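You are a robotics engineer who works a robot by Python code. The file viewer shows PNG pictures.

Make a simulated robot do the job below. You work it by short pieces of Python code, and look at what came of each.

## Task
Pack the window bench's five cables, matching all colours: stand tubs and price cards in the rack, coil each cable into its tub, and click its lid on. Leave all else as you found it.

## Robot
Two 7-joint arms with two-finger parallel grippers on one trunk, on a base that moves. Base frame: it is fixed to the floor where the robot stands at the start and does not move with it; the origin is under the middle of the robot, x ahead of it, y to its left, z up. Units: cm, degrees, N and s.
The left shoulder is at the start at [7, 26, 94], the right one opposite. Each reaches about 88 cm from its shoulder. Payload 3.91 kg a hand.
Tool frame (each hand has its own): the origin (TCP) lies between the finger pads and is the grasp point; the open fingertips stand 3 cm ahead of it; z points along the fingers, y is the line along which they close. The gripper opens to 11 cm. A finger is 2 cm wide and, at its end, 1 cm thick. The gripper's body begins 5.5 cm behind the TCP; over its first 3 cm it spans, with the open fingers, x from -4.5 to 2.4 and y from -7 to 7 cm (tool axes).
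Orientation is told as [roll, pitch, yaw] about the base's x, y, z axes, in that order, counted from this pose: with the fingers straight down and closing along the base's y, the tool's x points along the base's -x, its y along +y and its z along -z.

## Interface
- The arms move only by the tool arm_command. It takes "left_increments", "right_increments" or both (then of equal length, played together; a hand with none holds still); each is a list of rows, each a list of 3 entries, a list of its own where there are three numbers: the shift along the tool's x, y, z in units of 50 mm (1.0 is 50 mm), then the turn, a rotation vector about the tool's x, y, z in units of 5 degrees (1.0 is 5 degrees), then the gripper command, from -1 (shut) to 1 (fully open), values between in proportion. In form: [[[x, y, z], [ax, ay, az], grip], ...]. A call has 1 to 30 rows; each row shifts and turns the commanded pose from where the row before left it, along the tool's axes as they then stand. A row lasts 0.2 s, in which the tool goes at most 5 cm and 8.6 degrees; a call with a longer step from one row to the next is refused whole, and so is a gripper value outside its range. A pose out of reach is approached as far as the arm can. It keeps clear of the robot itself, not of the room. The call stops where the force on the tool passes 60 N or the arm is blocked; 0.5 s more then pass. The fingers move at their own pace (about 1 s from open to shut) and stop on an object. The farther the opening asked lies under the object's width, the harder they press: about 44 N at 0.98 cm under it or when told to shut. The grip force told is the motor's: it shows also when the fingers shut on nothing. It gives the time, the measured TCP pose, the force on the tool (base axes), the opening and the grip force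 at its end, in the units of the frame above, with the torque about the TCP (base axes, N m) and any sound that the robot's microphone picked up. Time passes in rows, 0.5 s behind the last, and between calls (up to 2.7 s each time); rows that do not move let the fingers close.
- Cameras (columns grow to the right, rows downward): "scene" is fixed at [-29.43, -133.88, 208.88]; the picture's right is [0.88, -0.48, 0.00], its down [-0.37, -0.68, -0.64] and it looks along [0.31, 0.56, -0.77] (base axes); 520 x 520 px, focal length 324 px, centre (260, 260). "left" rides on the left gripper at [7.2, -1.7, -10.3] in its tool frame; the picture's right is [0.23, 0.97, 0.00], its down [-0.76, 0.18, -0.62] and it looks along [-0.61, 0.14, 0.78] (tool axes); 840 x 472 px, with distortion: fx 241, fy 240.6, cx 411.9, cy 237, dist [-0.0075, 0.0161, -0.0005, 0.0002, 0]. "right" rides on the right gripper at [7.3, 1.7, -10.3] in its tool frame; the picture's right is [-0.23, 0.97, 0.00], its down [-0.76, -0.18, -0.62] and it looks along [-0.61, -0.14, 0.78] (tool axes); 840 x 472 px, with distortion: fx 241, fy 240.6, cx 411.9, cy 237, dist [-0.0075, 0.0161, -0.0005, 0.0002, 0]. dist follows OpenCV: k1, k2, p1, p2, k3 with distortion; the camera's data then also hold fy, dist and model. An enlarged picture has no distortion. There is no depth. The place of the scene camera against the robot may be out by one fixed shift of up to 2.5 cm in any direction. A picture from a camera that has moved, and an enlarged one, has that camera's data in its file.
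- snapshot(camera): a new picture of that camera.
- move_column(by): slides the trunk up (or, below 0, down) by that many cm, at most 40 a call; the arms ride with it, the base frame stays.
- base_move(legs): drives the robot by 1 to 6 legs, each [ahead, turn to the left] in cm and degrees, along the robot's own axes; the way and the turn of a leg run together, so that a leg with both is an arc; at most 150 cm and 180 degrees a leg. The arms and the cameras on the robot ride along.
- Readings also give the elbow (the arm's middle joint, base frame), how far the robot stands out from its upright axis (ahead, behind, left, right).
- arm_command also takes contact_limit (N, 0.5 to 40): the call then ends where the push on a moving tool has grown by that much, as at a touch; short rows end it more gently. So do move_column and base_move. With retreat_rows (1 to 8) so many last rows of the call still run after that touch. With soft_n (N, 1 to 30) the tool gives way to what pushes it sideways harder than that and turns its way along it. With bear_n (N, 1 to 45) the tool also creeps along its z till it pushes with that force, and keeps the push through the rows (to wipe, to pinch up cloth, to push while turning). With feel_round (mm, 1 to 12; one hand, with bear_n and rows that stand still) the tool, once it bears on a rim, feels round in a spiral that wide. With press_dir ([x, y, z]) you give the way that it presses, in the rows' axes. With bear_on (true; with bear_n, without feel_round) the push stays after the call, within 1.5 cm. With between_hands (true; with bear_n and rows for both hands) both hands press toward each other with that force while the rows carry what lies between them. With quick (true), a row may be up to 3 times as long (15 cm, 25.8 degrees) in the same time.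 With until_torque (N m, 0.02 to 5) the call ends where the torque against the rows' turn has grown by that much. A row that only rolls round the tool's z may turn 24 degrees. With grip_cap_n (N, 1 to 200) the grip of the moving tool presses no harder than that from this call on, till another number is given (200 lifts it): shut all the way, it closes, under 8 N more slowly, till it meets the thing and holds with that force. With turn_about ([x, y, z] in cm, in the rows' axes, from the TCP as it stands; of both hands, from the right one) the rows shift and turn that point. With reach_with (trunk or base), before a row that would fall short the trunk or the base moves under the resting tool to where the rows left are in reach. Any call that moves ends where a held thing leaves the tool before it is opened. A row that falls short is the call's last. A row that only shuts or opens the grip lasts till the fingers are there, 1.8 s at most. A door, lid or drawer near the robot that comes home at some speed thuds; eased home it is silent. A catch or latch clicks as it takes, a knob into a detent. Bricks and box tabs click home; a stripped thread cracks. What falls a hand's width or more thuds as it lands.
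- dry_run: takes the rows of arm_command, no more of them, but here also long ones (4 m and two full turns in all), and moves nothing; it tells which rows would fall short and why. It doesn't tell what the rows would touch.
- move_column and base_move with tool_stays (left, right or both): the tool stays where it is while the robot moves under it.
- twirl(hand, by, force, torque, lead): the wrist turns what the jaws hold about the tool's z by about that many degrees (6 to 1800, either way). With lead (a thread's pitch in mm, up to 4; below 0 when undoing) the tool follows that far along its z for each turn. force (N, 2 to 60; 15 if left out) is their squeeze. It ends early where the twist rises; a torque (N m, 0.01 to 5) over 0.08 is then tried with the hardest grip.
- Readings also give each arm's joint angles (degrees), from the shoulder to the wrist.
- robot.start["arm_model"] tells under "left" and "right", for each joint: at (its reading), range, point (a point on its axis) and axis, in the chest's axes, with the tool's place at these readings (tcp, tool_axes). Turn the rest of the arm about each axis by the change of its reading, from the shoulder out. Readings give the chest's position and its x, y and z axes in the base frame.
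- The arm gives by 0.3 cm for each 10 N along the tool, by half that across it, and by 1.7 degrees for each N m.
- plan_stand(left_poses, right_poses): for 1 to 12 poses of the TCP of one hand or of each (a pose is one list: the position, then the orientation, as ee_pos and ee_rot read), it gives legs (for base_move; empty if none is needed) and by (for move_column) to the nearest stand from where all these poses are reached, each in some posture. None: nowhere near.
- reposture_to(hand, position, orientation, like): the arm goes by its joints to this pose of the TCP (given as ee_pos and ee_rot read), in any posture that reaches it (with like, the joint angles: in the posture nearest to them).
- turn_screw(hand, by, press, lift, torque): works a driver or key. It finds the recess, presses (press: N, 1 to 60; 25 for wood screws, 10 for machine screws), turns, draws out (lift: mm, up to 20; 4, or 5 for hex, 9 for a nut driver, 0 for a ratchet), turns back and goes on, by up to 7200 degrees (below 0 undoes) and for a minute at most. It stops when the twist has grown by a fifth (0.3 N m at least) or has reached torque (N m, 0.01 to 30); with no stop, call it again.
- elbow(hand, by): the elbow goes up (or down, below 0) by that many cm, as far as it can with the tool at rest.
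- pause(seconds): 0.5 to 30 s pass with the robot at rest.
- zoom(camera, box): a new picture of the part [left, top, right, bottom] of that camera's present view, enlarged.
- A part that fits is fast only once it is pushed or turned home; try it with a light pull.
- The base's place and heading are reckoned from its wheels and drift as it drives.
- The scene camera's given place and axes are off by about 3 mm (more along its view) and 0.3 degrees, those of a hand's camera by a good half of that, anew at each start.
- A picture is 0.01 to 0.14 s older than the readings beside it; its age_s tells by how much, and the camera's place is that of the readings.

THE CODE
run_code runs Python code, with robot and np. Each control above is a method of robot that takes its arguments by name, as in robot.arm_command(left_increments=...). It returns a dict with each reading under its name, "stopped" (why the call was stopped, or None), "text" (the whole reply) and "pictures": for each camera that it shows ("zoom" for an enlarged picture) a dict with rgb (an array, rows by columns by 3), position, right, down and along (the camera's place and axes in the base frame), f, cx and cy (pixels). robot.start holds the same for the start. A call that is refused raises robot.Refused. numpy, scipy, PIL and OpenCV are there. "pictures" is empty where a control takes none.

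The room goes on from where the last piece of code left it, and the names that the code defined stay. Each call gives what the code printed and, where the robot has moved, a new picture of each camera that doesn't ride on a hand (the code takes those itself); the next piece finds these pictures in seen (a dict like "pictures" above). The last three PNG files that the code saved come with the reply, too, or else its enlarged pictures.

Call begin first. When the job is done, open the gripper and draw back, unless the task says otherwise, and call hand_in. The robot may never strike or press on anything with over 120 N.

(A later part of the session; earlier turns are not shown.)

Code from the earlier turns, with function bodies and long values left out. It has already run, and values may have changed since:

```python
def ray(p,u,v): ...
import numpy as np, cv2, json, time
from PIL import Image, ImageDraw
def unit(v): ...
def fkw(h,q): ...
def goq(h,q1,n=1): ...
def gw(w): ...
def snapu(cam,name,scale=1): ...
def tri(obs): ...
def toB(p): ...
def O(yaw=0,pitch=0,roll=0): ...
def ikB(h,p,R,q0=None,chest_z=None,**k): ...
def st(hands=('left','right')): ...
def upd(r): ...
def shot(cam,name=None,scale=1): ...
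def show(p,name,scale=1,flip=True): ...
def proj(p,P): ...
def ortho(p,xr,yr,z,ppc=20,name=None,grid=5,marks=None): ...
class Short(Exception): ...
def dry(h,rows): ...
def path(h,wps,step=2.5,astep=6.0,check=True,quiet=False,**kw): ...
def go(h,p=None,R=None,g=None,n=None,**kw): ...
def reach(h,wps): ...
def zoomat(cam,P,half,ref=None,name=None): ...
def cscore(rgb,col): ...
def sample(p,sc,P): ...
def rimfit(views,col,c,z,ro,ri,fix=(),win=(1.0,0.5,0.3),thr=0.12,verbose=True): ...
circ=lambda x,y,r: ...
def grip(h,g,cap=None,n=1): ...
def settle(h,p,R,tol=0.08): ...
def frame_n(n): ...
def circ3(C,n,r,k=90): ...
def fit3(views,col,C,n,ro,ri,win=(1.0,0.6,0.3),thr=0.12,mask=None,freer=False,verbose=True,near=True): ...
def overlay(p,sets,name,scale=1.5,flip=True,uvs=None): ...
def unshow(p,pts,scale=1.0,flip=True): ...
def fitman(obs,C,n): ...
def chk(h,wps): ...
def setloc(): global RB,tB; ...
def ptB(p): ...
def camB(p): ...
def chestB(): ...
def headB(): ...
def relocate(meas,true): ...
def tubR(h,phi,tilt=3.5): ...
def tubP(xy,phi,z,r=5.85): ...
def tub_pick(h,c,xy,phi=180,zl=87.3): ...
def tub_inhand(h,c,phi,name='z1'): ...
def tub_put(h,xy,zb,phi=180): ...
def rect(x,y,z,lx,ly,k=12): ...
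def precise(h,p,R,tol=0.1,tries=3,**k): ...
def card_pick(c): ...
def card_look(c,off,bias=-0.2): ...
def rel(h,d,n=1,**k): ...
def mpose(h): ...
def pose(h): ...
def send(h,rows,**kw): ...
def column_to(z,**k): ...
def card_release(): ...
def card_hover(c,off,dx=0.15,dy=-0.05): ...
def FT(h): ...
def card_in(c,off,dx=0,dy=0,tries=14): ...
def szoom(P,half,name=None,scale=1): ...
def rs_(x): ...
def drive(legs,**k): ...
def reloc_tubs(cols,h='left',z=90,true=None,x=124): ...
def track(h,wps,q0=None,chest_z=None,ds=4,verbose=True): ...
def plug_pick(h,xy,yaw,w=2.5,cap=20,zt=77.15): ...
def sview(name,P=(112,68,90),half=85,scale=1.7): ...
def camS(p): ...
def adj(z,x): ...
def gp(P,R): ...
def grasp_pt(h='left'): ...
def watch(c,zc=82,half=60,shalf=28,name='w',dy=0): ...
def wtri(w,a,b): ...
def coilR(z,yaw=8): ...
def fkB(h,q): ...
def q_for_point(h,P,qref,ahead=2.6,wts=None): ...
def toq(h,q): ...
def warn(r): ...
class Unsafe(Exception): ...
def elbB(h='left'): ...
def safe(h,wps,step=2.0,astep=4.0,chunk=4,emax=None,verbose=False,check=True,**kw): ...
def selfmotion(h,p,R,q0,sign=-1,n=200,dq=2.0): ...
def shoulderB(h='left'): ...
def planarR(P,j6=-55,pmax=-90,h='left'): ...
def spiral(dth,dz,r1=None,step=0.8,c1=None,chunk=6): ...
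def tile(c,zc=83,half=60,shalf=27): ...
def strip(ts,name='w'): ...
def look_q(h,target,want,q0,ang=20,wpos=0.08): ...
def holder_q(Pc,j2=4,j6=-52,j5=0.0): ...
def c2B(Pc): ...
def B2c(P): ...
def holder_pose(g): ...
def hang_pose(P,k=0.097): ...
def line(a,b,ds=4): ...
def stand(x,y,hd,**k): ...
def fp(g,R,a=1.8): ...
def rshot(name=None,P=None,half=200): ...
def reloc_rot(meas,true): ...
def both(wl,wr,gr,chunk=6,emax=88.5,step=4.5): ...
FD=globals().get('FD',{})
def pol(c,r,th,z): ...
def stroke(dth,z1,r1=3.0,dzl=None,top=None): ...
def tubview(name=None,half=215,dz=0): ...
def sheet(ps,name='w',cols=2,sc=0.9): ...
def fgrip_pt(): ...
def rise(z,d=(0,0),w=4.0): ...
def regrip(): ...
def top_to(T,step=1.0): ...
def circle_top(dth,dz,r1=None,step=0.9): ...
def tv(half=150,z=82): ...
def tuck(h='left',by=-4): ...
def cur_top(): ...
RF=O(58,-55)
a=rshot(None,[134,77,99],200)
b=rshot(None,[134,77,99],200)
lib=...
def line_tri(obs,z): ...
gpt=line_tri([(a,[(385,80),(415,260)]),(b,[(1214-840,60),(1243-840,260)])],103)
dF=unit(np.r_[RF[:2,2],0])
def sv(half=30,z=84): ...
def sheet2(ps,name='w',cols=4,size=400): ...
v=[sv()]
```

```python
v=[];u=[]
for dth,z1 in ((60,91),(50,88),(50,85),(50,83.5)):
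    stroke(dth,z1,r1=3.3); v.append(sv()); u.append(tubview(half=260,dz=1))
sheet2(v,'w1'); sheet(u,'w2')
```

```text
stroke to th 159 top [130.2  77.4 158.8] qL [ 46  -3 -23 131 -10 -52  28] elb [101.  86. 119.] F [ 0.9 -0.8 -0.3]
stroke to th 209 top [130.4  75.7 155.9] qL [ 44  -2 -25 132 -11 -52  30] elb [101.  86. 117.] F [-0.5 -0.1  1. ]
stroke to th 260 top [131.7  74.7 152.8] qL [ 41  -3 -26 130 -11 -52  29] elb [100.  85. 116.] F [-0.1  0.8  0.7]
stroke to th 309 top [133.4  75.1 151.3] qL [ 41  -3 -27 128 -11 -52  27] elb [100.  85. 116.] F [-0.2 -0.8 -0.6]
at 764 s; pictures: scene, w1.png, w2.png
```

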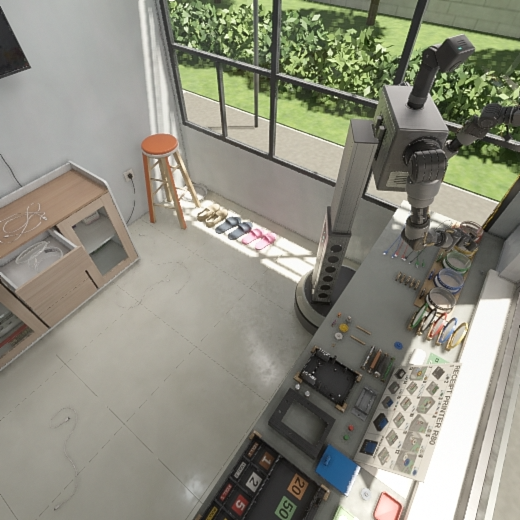

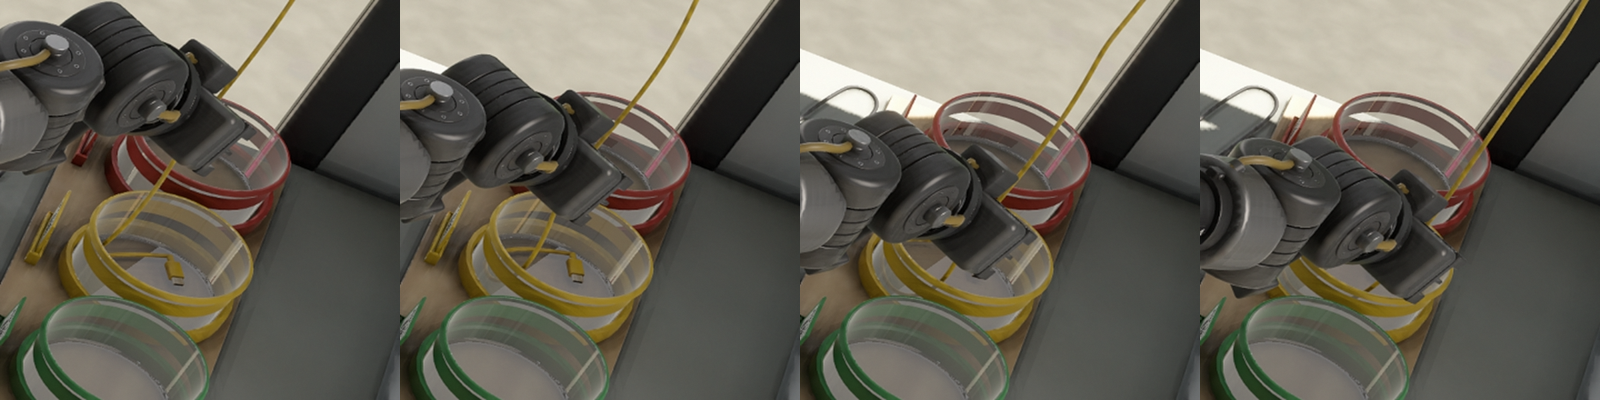

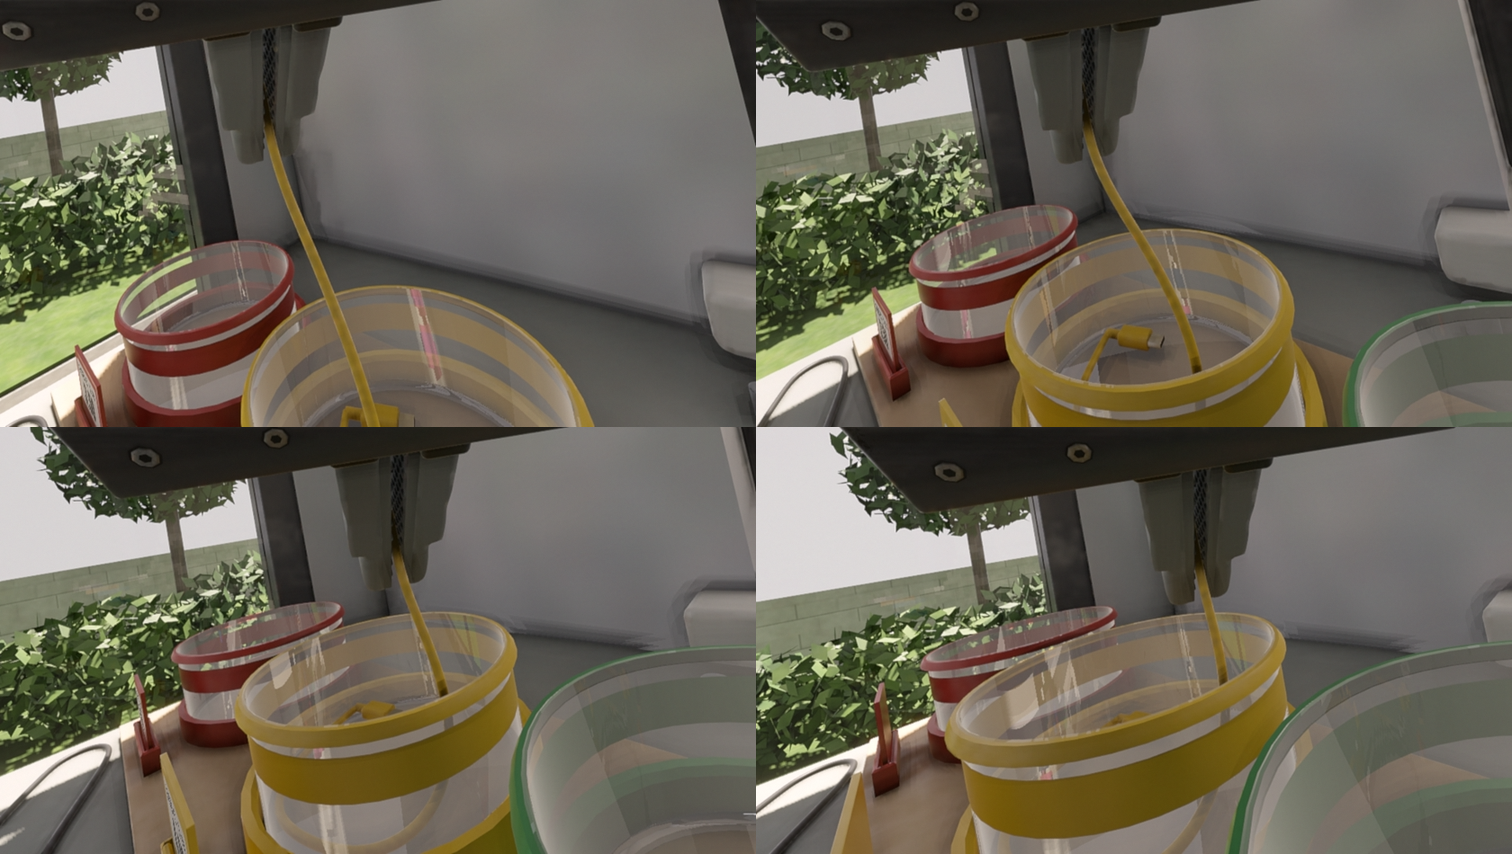

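```python
grip('right',gw(6),n=3); u=[tubview(half=260,dz=1)]
g=fgrip_pt()
safe('right',[(fp(g-6*dF+[0,0,2],RF,1.0),RF)],step=1.0,chunk=10); u.append(tubview(half=200,dz=3))
RW=O(60,-35)
safe('right',[([125,62,93],RW)],step=2,chunk=10); u.append(tubview(half=150,dz=3))
upd(robot.pause(seconds=3)); u.append(tubview(half=150,dz=3))
sheet(u,'w2'); zs=szoom([132,74,98],55,'s1',1.5)
```

```text
at 772 s; pictures: scene, w2.png, s1.png
```

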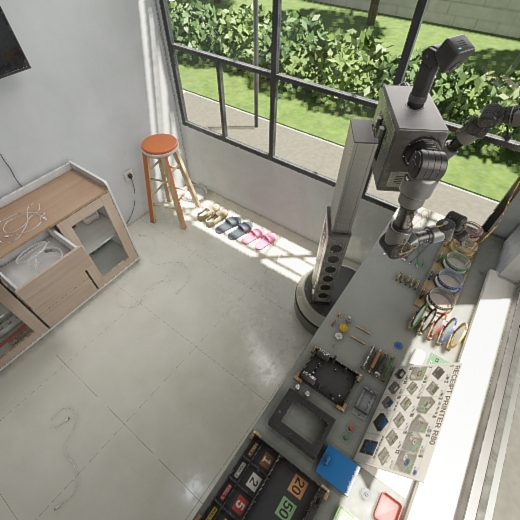

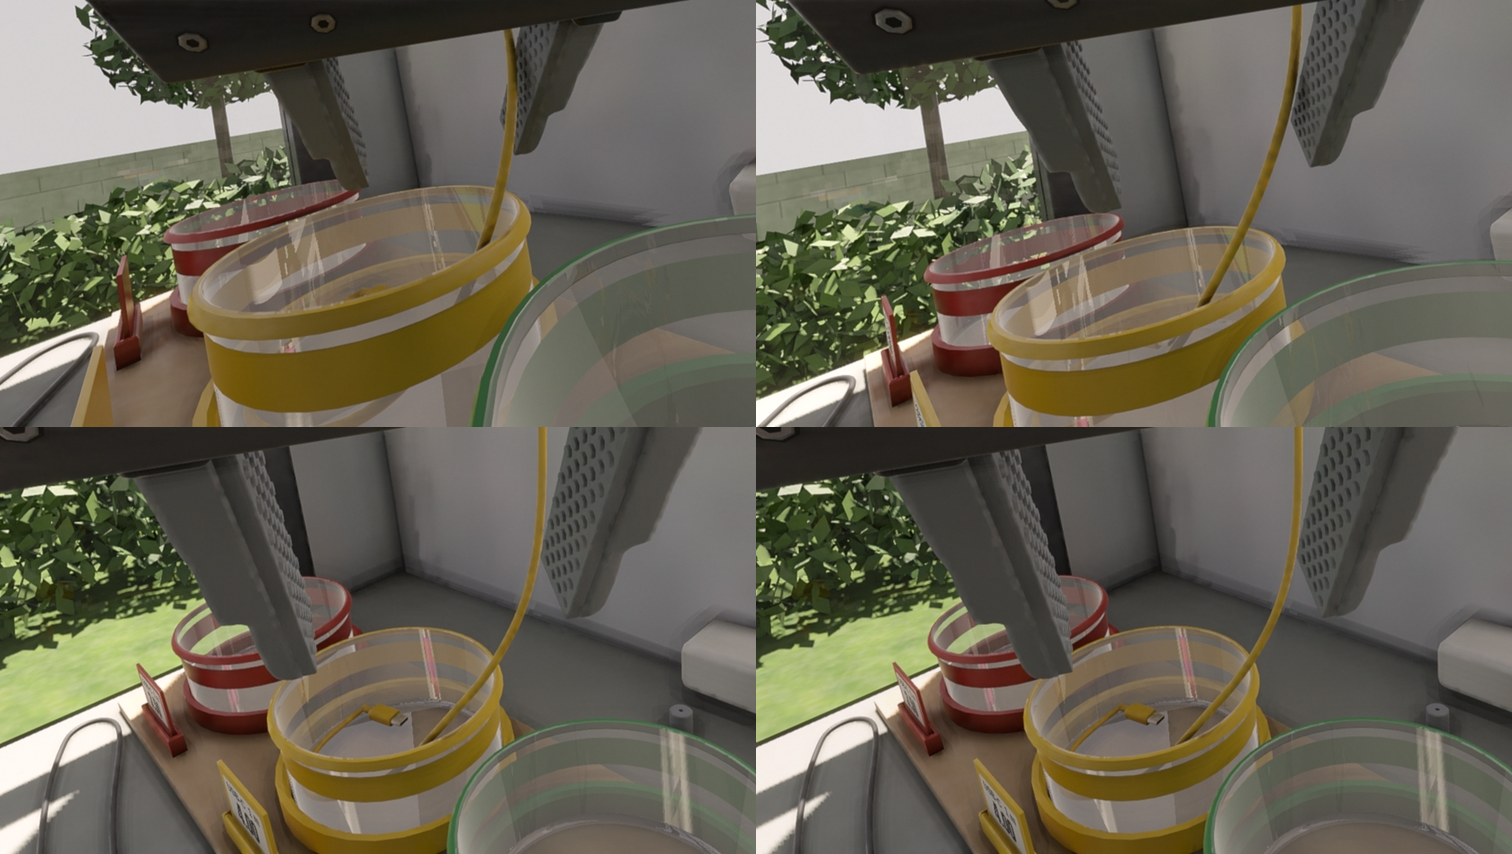

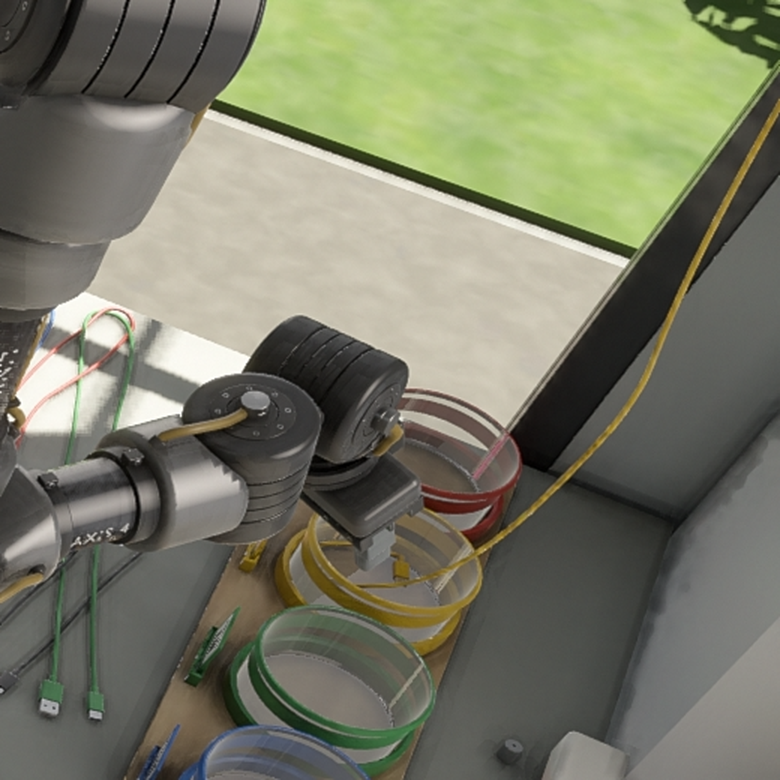

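```python
lib += r'''
def two_views(z,guess,half=200,back=9.0,side=2.6):
    RF=FD['R']; dF=unit(np.r_[RF[:2,2],0]); sF=np.array([dF[1],-dF[0],0]); g=np.r_[guess[:2],z]; out=[]
    for s in (-side,side):
        safe('right',[(fp(g-back*dF+s*sF,RF),RF,gw(9))],step=2.5,astep=6,chunk=5)
        out.append(rshot(None,g+[0,0,-4],half))
    sheet(out,sc=1.0); return out
def take(views,pa,pb,z,a=1.0):
    RF=FD['R']; dF=unit(np.r_[RF[:2,2],0])
    g=line_tri([(views[0],pa),(views[1],[(u-840,v) for u,v in pb])],z); print('strand at',g)
    safe('right',[(fp(g-5*dF,RF),RF),(fp(g,RF,a),RF)],step=1.5,chunk=10)
    return regrip()
'''
exec(lib)
safe('right',[(fp([128,63,98],RF),RF)],step=2.5,astep=6,chunk=5)
vw=two_views(101,[138,76]); zs=szoom([135,74,98],55,'s1',1.2)
```

```text
at 776 s; pictures: scene, w.png, s1.png
```

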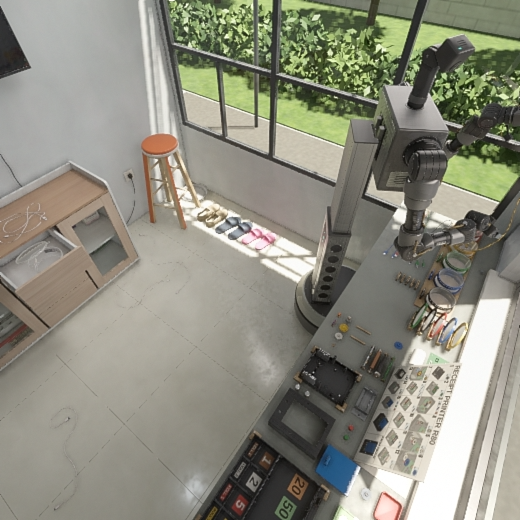

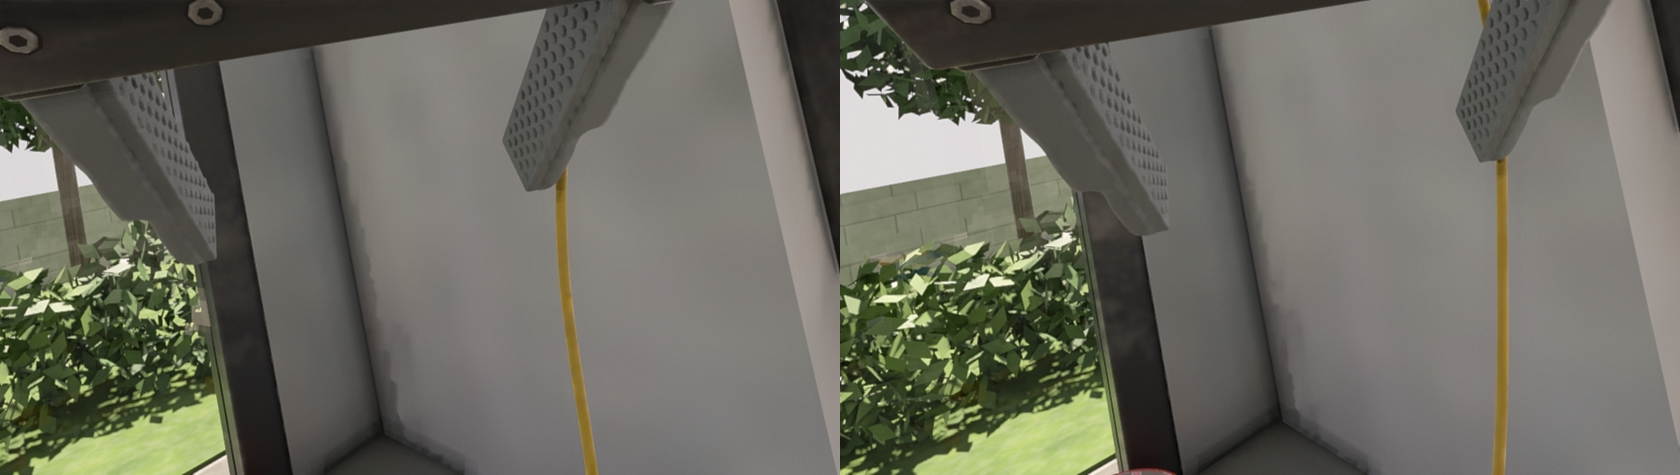

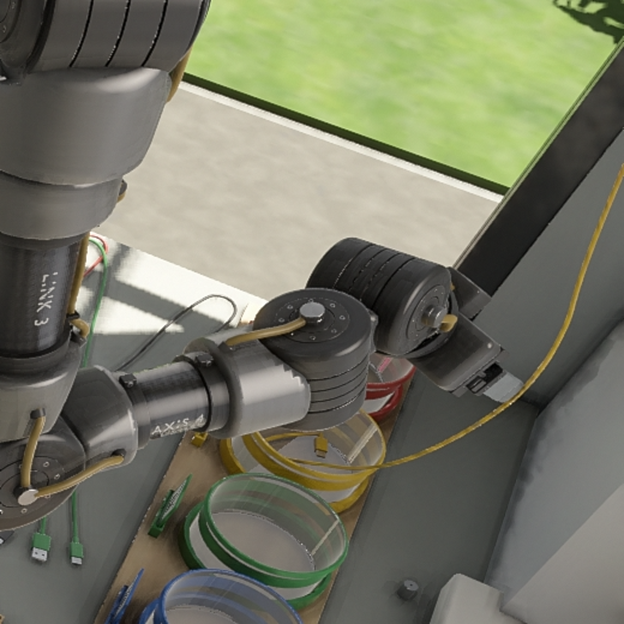

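```python
RW=O(45,-45)
safe('right',[(fp([126,66,101],RF),RF),([121,62,97],RW)],step=2,astep=5,chunk=5); st('right')
upd(robot.pause(seconds=2))
a=rshot('z1',[136,74,88],230); zs=szoom([135,74,92],45,'s1',1.5)
```

```text
right B [121.01  62.02  97.01] rpy [ -0.  -45.1  45.1] F [-0.1  0.6  0.5] T [-0.02 -0.   -0.03] w 9.01 gf 0.1 q [-16  -7 -31 118  35 -55 -31] elb [ 91.  31. 106.]
t 779.5 chest [ 82.2   48.   142.63] stopped None {}
at 781 s; pictures: scene, z1.png, s1.png
```

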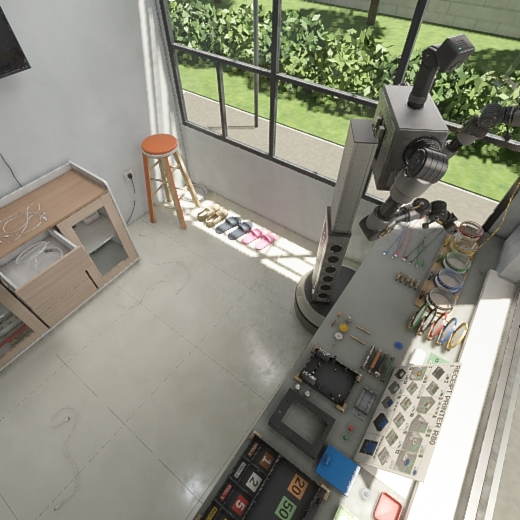

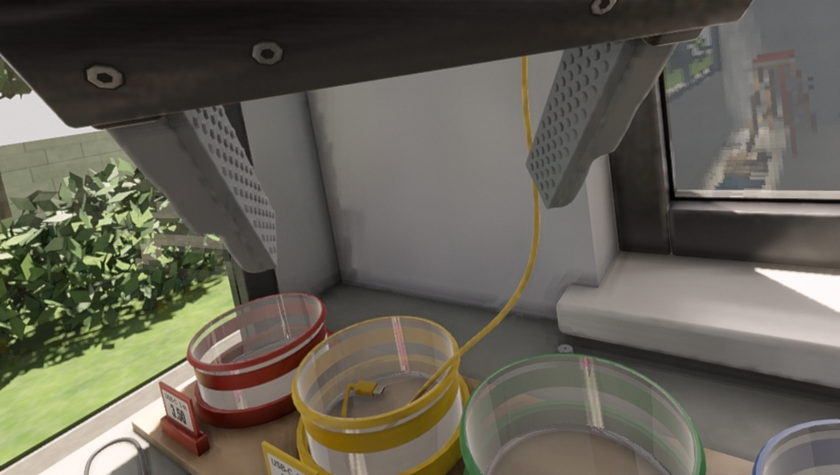

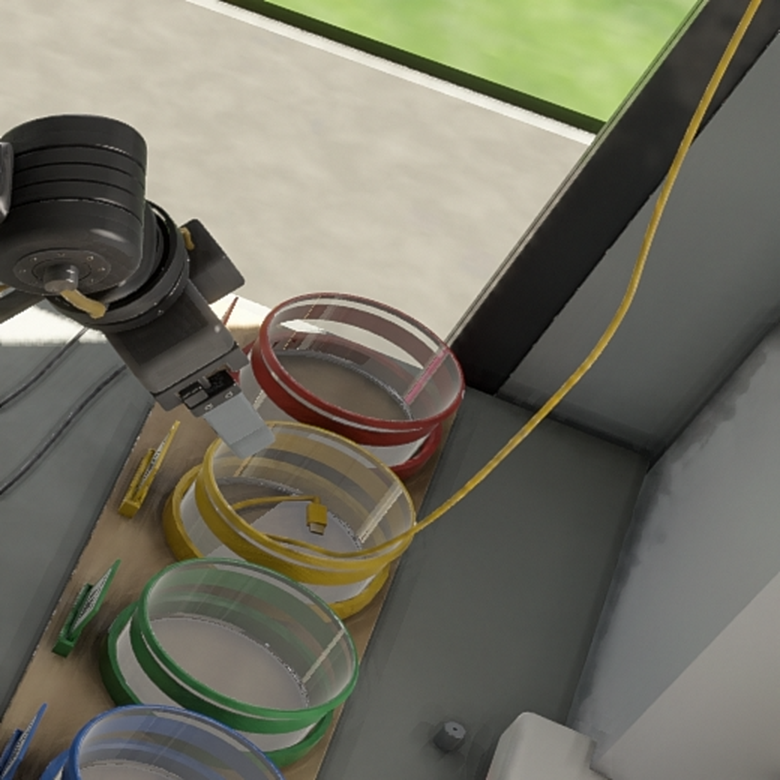

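```python
lib += r'''
from scipy.interpolate import CubicSpline
def dense(pts,n=200):
    pts=np.array(pts,float); s=np.r_[0,np.cumsum(np.linalg.norm(np.diff(pts,axis=0),axis=1))]
    return CubicSpline(s,pts,bc_type='natural')(np.linspace(0,s[-1],n))
def curve_tri(pa,ua,pb,ub,n=14):
    RBs=[ray(pb,*u) for u in dense(ub)]; ob=RBs[0][0]; D=np.array([d for o,d in RBs]); out=[]
    for u in dense(ua,n):
        o,d=ray(pa,*u); nn=np.cross(d,D); e=np.abs(nn@(ob-o))/np.linalg.norm(nn,axis=1); i=e.argmin()
        t=np.linalg.lstsq(np.c_[d,-D[i]],ob-o,rcond=None)[0]; out.append(np.r_[o+d*t[0],e[i]])
    return np.array(out)
'''
exec(lib)
cv_=curve_tri(a,unshow(a,[(420,393),(460,352),(505,310),(528,268),(537,220),(531,160),(525,100),(525,60)]),zs,unshow(zs,[(330,553),(375,548),(415,530),(480,475),(550,405),(615,325),(645,240),(690,135),(755,5)],1.5,flip=False))
print(cv_)
```

```text
[[134.67  75.24  75.74   0.91]
 [134.33  72.73  78.43   0.42]
 [133.99  70.41  80.8    0.08]
 [133.82  68.35  82.74   0.01]
 [134.    66.77  84.34   0.03]
 [134.52  65.71  85.83   0.03]
 [135.1   65.02  87.4    0.05]
 [135.63  64.63  89.04   0.07]
 [136.08  64.54  90.73   0.04]
 [136.45  64.67  92.45   0.07]
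 [136.66  64.78  94.22   0.01]
 [136.82  64.8   95.99   0.06]
 [136.97  64.71  97.75   0.05]
 [137.11  64.51  99.48   0.03]]
at 781 s; pictures: none, as the robot has not moved
```

```python
lib += r'''
def take_at(g,a=1.0,via=None):
    RF=FD['R']; dF=unit(np.r_[RF[:2,2],0]); g=np.array(g,float)
    safe('right',([(fp(via,RF),RF,gw(8))] if via is not None else [])+[(fp(g-9*dF,RF),RF,gw(8))],step=2.5,astep=6,chunk=5)
    safe('right',[(fp(g,RF,a),RF)],step=1.5,chunk=10)
    p=rshot(None,g+[0,0,-2],200); ok=regrip(); return ok,p
def carry(g1,T1,step=0.9):
    RF=FD['R']; g0=fgrip_pt(); T0=FD['top']; g1=np.array(g1,float); T1=np.array(T1,float)
    n=int(np.ceil(max(np.linalg.norm(g1-g0),np.linalg.norm(T1-T0))/step)); ss=np.linspace(0,1,n+1)[1:]
    both([hang_pose(T0+(T1-T0)*s) for s in ss],[(fp(g0+(g1-g0)*s,RF,FD['a']),RF) for s in ss],-1,chunk=8); FD['top']=T1
'''
exec(lib)
ok,p=take_at([136.9,64.7,97.5],via=[124,56,98])
v=[sv(38,88)]
if ok:
    carry(pol(FD['c'],4,-10,99.5),[134,76.5,FD['top'][2]+3.5]); v.append(sv(38,88))
    stroke(50,96,r1=3.5); v.append(sv(38,88))
    stroke(45,92.5,r1=3.3); v.append(sv(38,88))
sheet2(v,'w1'); sheet([p,tubview(half=260,dz=1)],'w2')
```

```text
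w 0.27
stroke to th 40 top [133.6  77.9 151.3] qL [ 41  -2 -25 127  -9 -52  25] elb [100.  85. 116.] F [-0.5  0.4 -0.2]
stroke to th 85 top [132.3  78.6 147.8] qL [ 36  -1 -25 130  -8 -52  22] elb [ 97.  85. 113.] F [ 0.   0.5 -0.2]
at 799 s; pictures: scene, w1.png, w2.png
```

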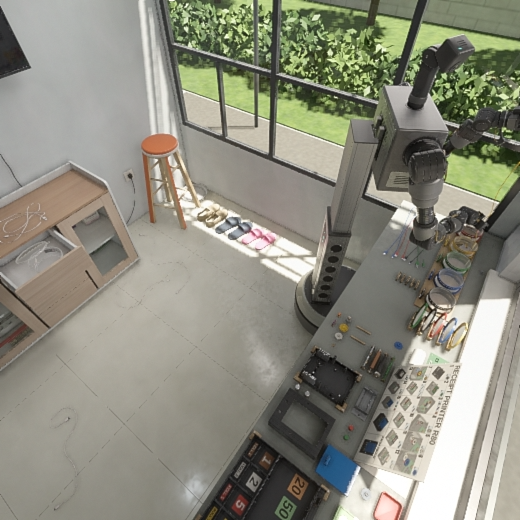

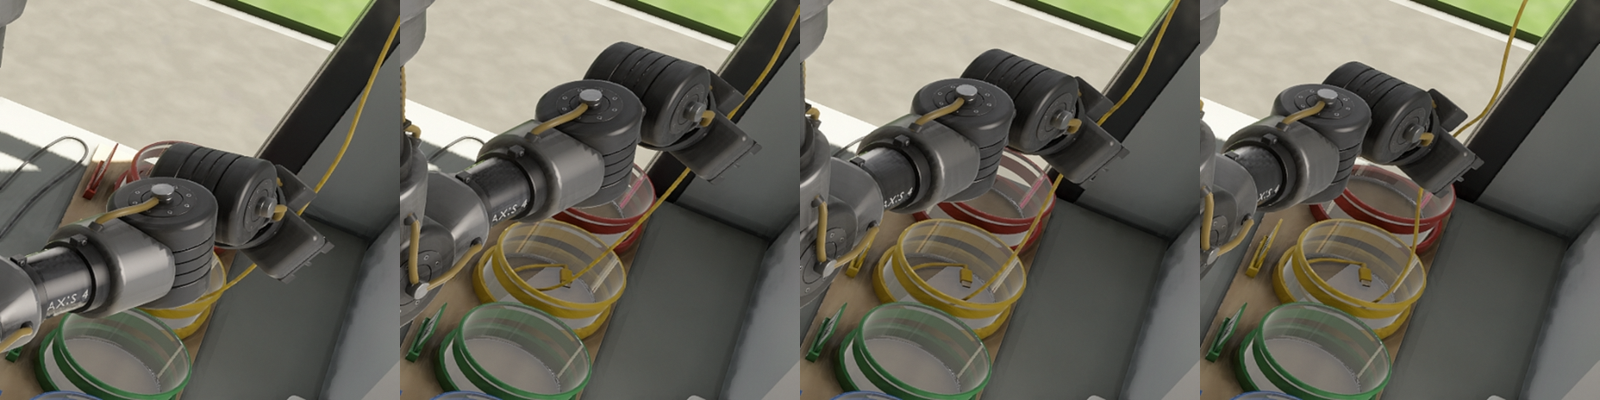

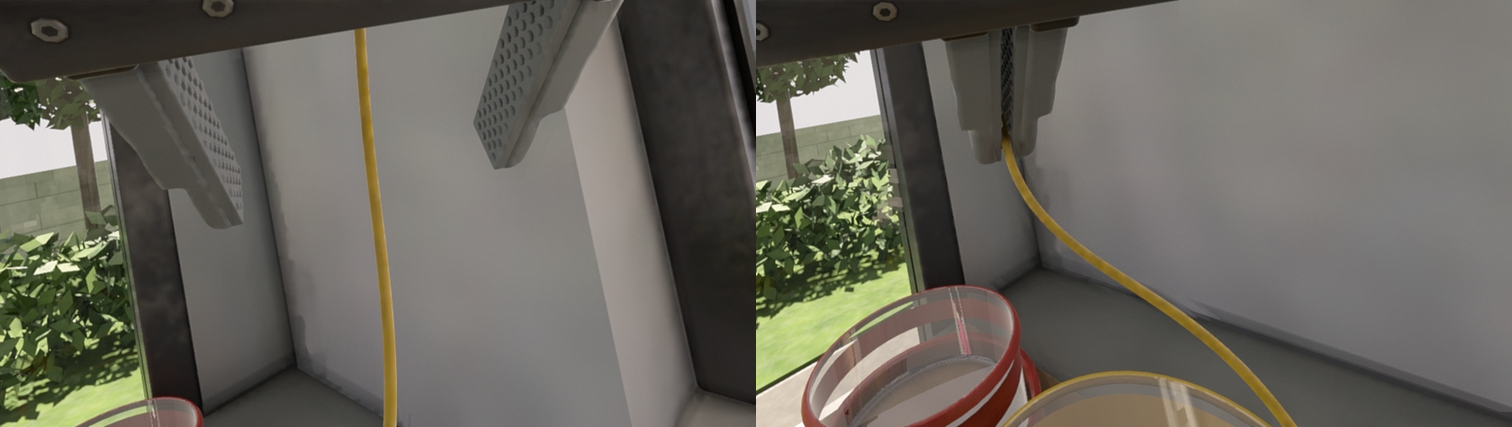

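```python
v=[];u=[]
for dth,z1 in ((45,91),(45,88.5),(45,86),(45,83.7)):
    stroke(dth,z1,r1=3.3); v.append(sv()); u.append(tubview(half=260,dz=1))
sheet2(v,'w1'); sheet(u,'w2')
```

```text
stroke to th 129 top [130.8  78.2 146.3] qL [ 32   0 -25 132  -8 -52  22] elb [ 95.  84. 112.] F [ 0.1 -0.2  0.5]
stroke to th 174 top [130.1  76.9 143.8] qL [ 29   0 -27 134  -8 -52  20] elb [ 94.  83. 111.] F [ 0.4 -1.  -0.5]
stroke to th 219 top [130.5  75.4 141.3] qL [ 27  -1 -28 132  -8 -52  19] elb [ 93.  82. 110.] F [ 0.1 -0.6 -0.7]
stroke to th 265 top [131.9  74.7 139.1] qL [ 26  -1 -29 130  -8 -52  19] elb [ 93.  82. 110.] F [-0.4 -0.8 -0.3]
at 806 s; pictures: scene, w1.png, w2.png
```

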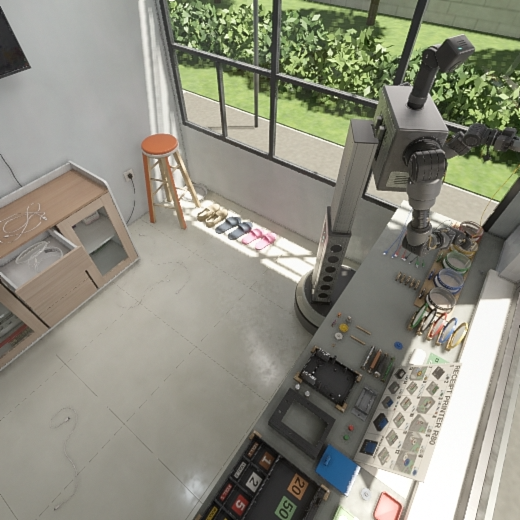

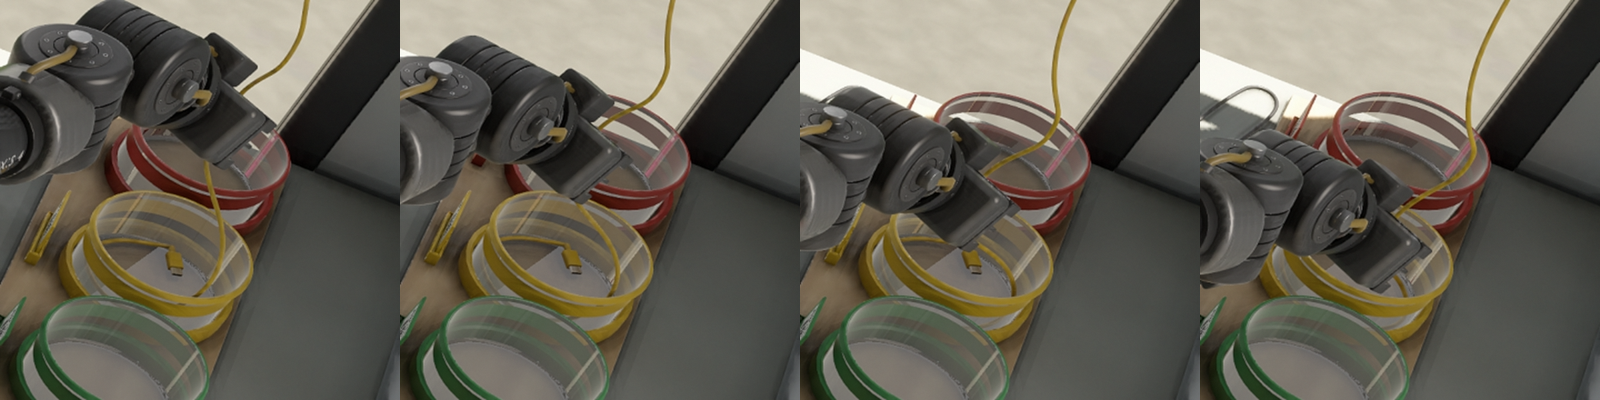

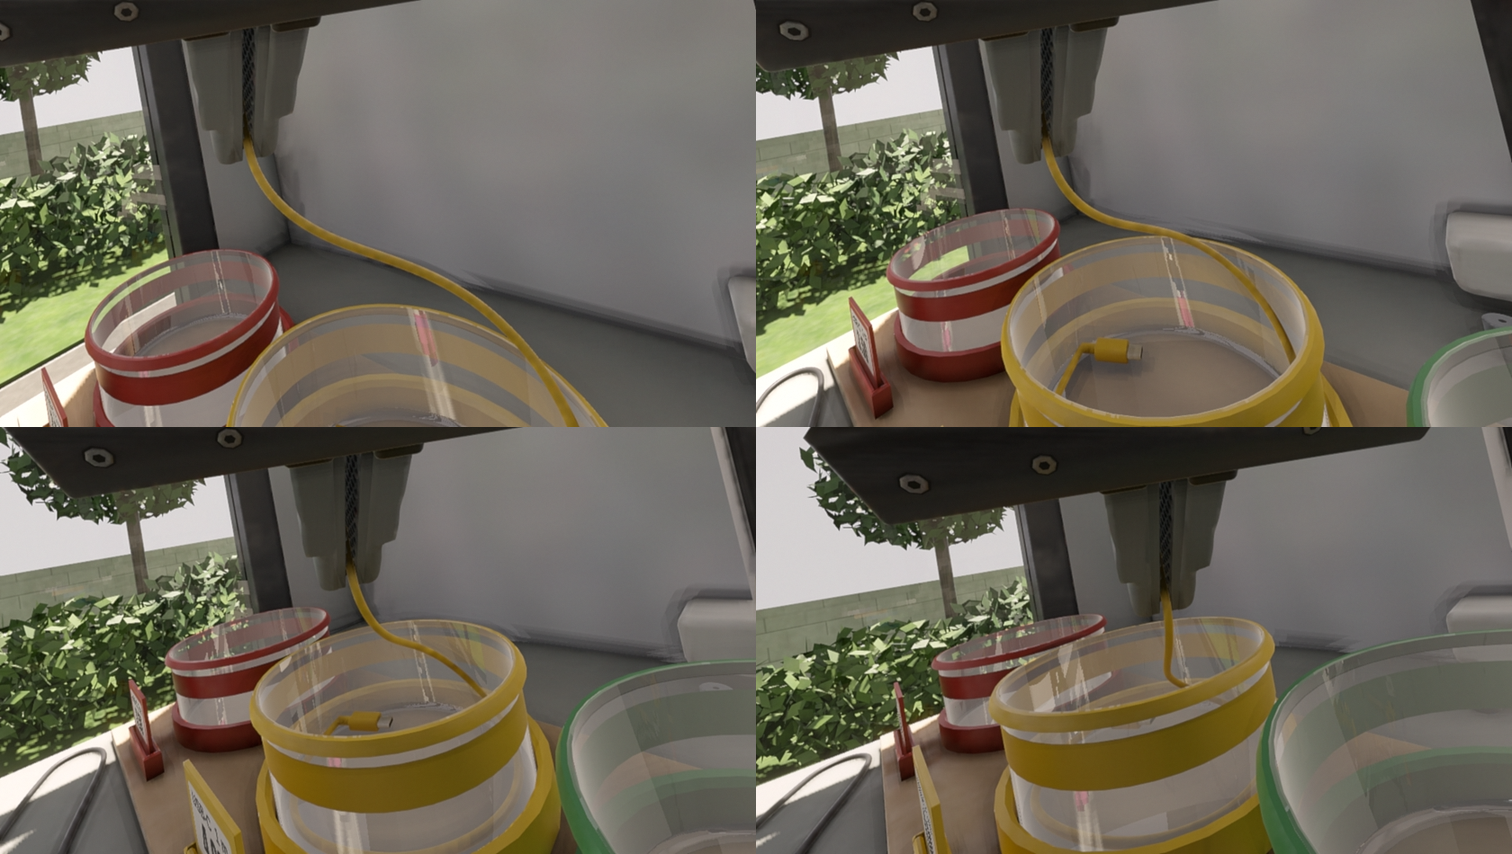

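```python
carry(pol(FD['c'],3.2,190,83.5),[133.5,74.5,141.5]); u=[tubview(half=260,dz=1)]
grip('right',gw(8),n=3); u.append(tubview(half=260,dz=1))
g=fgrip_pt()
safe('right',[(fp(g-5*dF+[0,0,2],RF,1.0),RF)],step=1.0,chunk=10); u.append(tubview(half=230,dz=3))
sheet(u,'w2'); zs=szoom([132,74,94],45,'s1',1.5)
```

```text
at 814 s; pictures: scene, w2.png, s1.png
```

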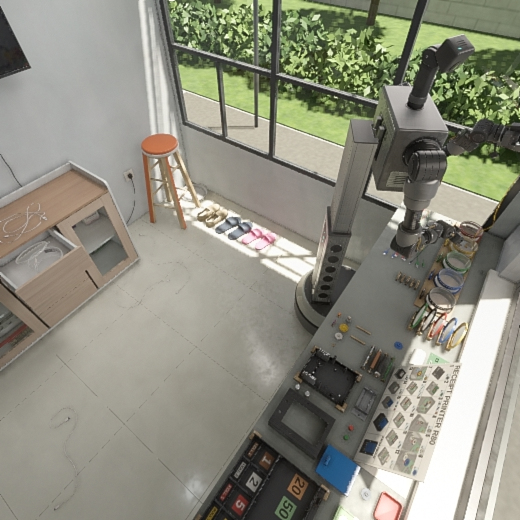

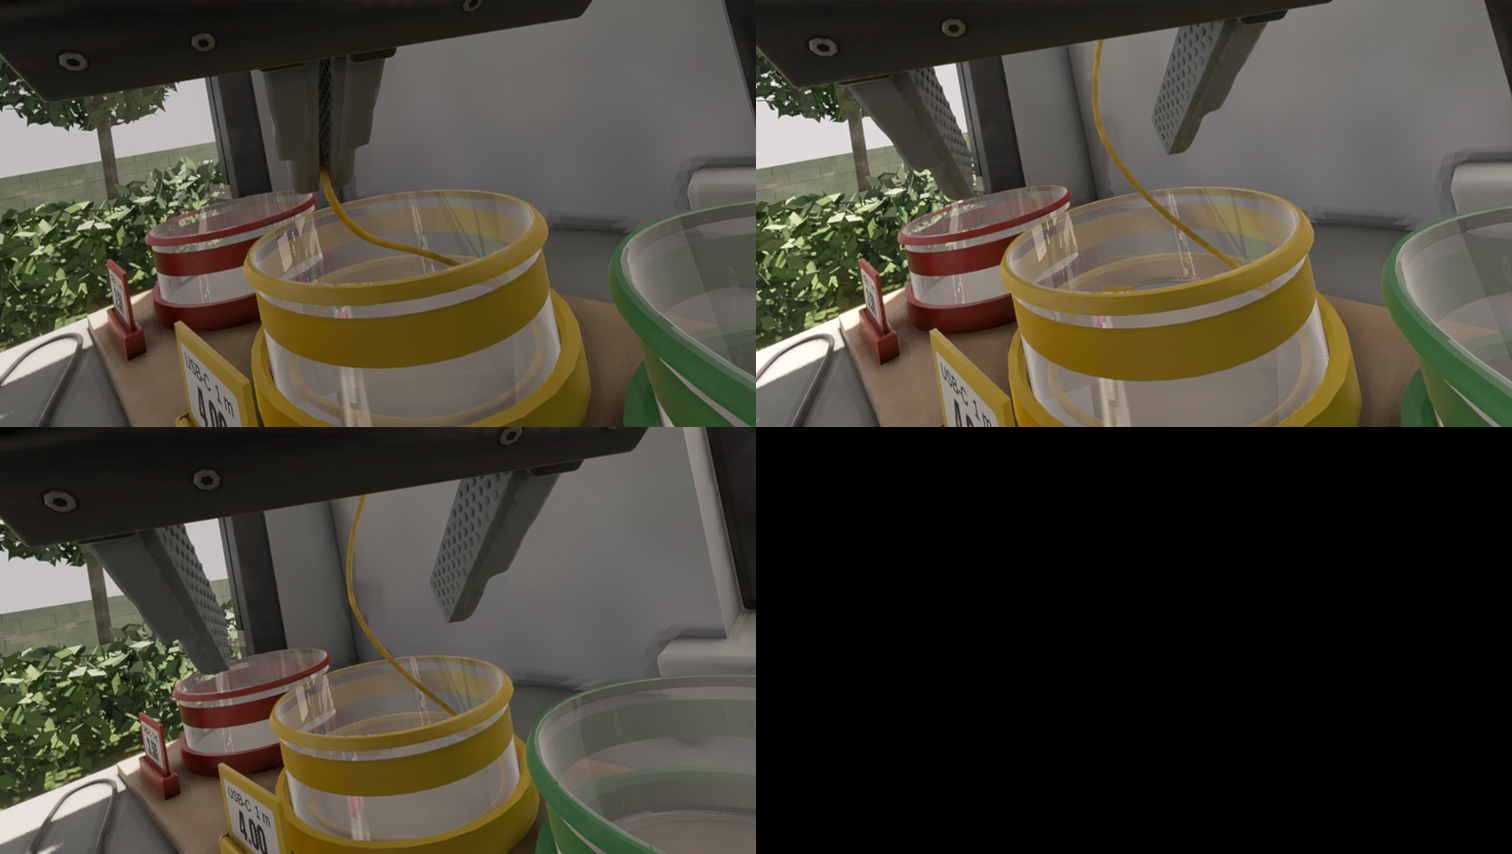

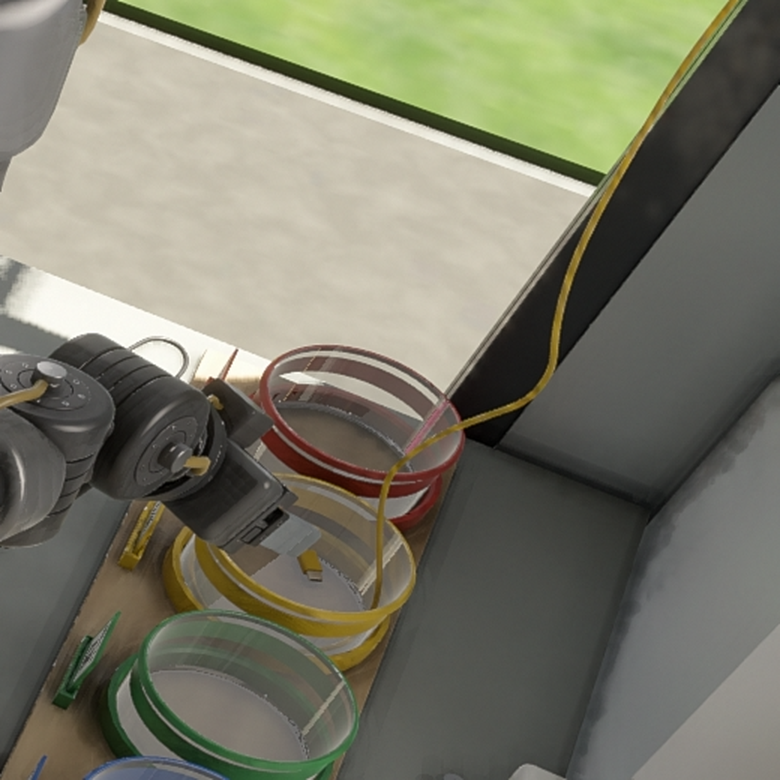

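```python
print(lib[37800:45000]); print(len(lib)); st(); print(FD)
```

```text
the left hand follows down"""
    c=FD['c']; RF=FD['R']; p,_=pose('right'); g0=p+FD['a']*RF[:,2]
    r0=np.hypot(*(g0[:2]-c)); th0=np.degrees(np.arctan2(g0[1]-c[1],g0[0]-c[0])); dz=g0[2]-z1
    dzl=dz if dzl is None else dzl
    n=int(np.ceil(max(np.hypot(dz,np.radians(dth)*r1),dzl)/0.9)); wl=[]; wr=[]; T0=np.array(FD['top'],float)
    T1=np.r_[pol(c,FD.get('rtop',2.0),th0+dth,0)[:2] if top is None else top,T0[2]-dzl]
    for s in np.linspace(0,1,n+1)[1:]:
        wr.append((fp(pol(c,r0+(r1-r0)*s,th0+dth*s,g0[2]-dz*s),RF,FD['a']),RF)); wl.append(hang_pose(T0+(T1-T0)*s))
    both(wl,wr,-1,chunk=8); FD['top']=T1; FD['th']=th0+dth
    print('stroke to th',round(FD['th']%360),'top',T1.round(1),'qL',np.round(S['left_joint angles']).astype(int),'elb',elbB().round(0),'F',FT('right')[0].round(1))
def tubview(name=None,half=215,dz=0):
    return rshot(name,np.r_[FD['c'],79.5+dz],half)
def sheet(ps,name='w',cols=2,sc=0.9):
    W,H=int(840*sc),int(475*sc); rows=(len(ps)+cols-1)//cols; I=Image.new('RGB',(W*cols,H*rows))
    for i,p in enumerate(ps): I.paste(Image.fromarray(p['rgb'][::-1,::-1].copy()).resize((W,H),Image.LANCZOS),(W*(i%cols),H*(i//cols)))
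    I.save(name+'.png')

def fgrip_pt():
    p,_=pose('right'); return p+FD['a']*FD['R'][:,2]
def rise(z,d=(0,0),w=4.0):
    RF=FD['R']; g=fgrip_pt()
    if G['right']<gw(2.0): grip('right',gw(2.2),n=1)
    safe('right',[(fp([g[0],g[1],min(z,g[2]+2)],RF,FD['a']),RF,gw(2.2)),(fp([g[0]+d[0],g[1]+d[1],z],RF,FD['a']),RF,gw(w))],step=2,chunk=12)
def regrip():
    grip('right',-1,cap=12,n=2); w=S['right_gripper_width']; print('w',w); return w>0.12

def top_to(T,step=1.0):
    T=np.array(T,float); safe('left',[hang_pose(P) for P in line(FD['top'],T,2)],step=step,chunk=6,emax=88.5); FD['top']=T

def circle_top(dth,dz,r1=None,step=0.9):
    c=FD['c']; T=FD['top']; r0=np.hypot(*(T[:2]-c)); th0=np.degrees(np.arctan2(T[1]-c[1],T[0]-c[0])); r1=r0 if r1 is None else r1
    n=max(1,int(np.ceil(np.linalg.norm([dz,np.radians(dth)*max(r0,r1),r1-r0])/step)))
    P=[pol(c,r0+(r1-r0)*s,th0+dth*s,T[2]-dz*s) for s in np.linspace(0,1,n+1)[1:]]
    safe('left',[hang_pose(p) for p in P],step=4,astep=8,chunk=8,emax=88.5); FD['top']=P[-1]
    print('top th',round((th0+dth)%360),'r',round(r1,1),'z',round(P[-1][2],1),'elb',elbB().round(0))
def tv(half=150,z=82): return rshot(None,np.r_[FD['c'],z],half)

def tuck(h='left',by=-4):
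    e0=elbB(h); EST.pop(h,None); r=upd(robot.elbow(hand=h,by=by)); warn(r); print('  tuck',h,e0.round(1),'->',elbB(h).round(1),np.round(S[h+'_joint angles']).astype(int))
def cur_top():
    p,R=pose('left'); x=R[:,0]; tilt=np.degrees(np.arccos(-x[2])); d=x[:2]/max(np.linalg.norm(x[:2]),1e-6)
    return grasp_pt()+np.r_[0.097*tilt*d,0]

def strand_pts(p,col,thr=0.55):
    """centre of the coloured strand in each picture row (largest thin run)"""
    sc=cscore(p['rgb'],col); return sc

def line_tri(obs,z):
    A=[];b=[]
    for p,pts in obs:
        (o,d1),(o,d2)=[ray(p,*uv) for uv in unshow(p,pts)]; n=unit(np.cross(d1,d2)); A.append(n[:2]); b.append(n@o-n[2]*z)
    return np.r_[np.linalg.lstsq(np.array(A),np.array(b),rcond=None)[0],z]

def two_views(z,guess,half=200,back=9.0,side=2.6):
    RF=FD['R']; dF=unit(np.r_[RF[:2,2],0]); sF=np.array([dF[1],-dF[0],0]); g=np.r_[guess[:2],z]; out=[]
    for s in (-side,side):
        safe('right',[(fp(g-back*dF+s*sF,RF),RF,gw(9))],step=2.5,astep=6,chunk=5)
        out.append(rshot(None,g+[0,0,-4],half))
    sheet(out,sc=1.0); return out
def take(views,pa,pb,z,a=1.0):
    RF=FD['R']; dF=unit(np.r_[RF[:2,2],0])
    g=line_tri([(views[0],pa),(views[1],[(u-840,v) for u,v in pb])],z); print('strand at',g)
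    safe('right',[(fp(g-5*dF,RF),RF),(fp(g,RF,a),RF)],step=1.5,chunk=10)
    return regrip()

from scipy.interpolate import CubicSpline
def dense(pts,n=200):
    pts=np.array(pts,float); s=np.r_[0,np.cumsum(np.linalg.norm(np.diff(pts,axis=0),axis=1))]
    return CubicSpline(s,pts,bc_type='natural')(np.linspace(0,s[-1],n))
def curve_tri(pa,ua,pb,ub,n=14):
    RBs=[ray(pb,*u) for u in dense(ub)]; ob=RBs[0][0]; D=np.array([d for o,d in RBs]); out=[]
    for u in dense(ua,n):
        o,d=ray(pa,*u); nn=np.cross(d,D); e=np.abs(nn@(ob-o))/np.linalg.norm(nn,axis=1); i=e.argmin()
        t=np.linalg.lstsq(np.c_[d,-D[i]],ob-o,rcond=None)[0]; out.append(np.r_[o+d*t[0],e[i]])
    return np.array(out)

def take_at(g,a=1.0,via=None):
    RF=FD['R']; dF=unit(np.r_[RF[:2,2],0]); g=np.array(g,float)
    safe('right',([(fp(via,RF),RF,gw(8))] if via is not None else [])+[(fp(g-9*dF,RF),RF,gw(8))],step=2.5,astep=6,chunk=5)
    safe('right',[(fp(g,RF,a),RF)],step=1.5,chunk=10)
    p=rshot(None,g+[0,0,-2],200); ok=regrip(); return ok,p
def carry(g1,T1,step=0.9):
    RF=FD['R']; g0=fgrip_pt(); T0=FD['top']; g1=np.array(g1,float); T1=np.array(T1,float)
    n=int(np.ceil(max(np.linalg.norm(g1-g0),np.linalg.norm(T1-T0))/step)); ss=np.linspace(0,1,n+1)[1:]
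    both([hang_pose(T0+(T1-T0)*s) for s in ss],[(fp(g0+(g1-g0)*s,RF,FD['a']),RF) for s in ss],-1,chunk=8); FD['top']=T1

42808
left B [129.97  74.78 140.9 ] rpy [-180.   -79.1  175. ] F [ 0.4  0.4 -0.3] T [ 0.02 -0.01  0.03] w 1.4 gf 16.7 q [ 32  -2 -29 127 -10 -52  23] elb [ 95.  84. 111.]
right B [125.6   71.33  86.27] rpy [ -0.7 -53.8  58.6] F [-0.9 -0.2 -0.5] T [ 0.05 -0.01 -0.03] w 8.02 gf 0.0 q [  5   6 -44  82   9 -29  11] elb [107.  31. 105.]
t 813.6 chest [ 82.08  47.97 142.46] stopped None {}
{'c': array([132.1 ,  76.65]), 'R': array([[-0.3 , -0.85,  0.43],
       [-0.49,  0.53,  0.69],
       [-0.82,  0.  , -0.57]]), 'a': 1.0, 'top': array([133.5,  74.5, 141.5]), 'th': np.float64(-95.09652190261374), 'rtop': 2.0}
at 814 s; pictures: none, as the robot has not moved
```

```python
p,R=pose('right')
dF=unit(np.r_[RF[:2,2],0])
safe('right',[(p-3*dF+[0,0,2],RF,gw(8)),([121,62,97],O(45,-45),gw(8))],step=2,astep=4,chunk=5)
pr=rshot('a',[132,76.6,92],260)
ps=szoom([132,76.6,98],50,'b',1.6)
st()
```

```text
left B [129.97  74.78 140.9 ] rpy [-180.   -79.1  175. ] F [-0.4  0.9 -1.2] T [ 0.03  0.03 -0.02] w 1.4 gf 16.7 q [ 31  -2 -29 127 -10 -52  23] elb [ 95.  84. 112.]
right B [121.07  62.04  96.93] rpy [ -0.1 -45.   45.1] F [ 0.2 -0.1 -1.3] T [-0.01 -0.    0.01] w 8.02 gf 0.0 q [ -7   6 -48 117  49 -58 -21] elb [ 99.  27. 105.]
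t 816.3 chest [ 82.04  48.14 142.47] stopped None {}
at 816 s; pictures: scene, a.png, b.png
```

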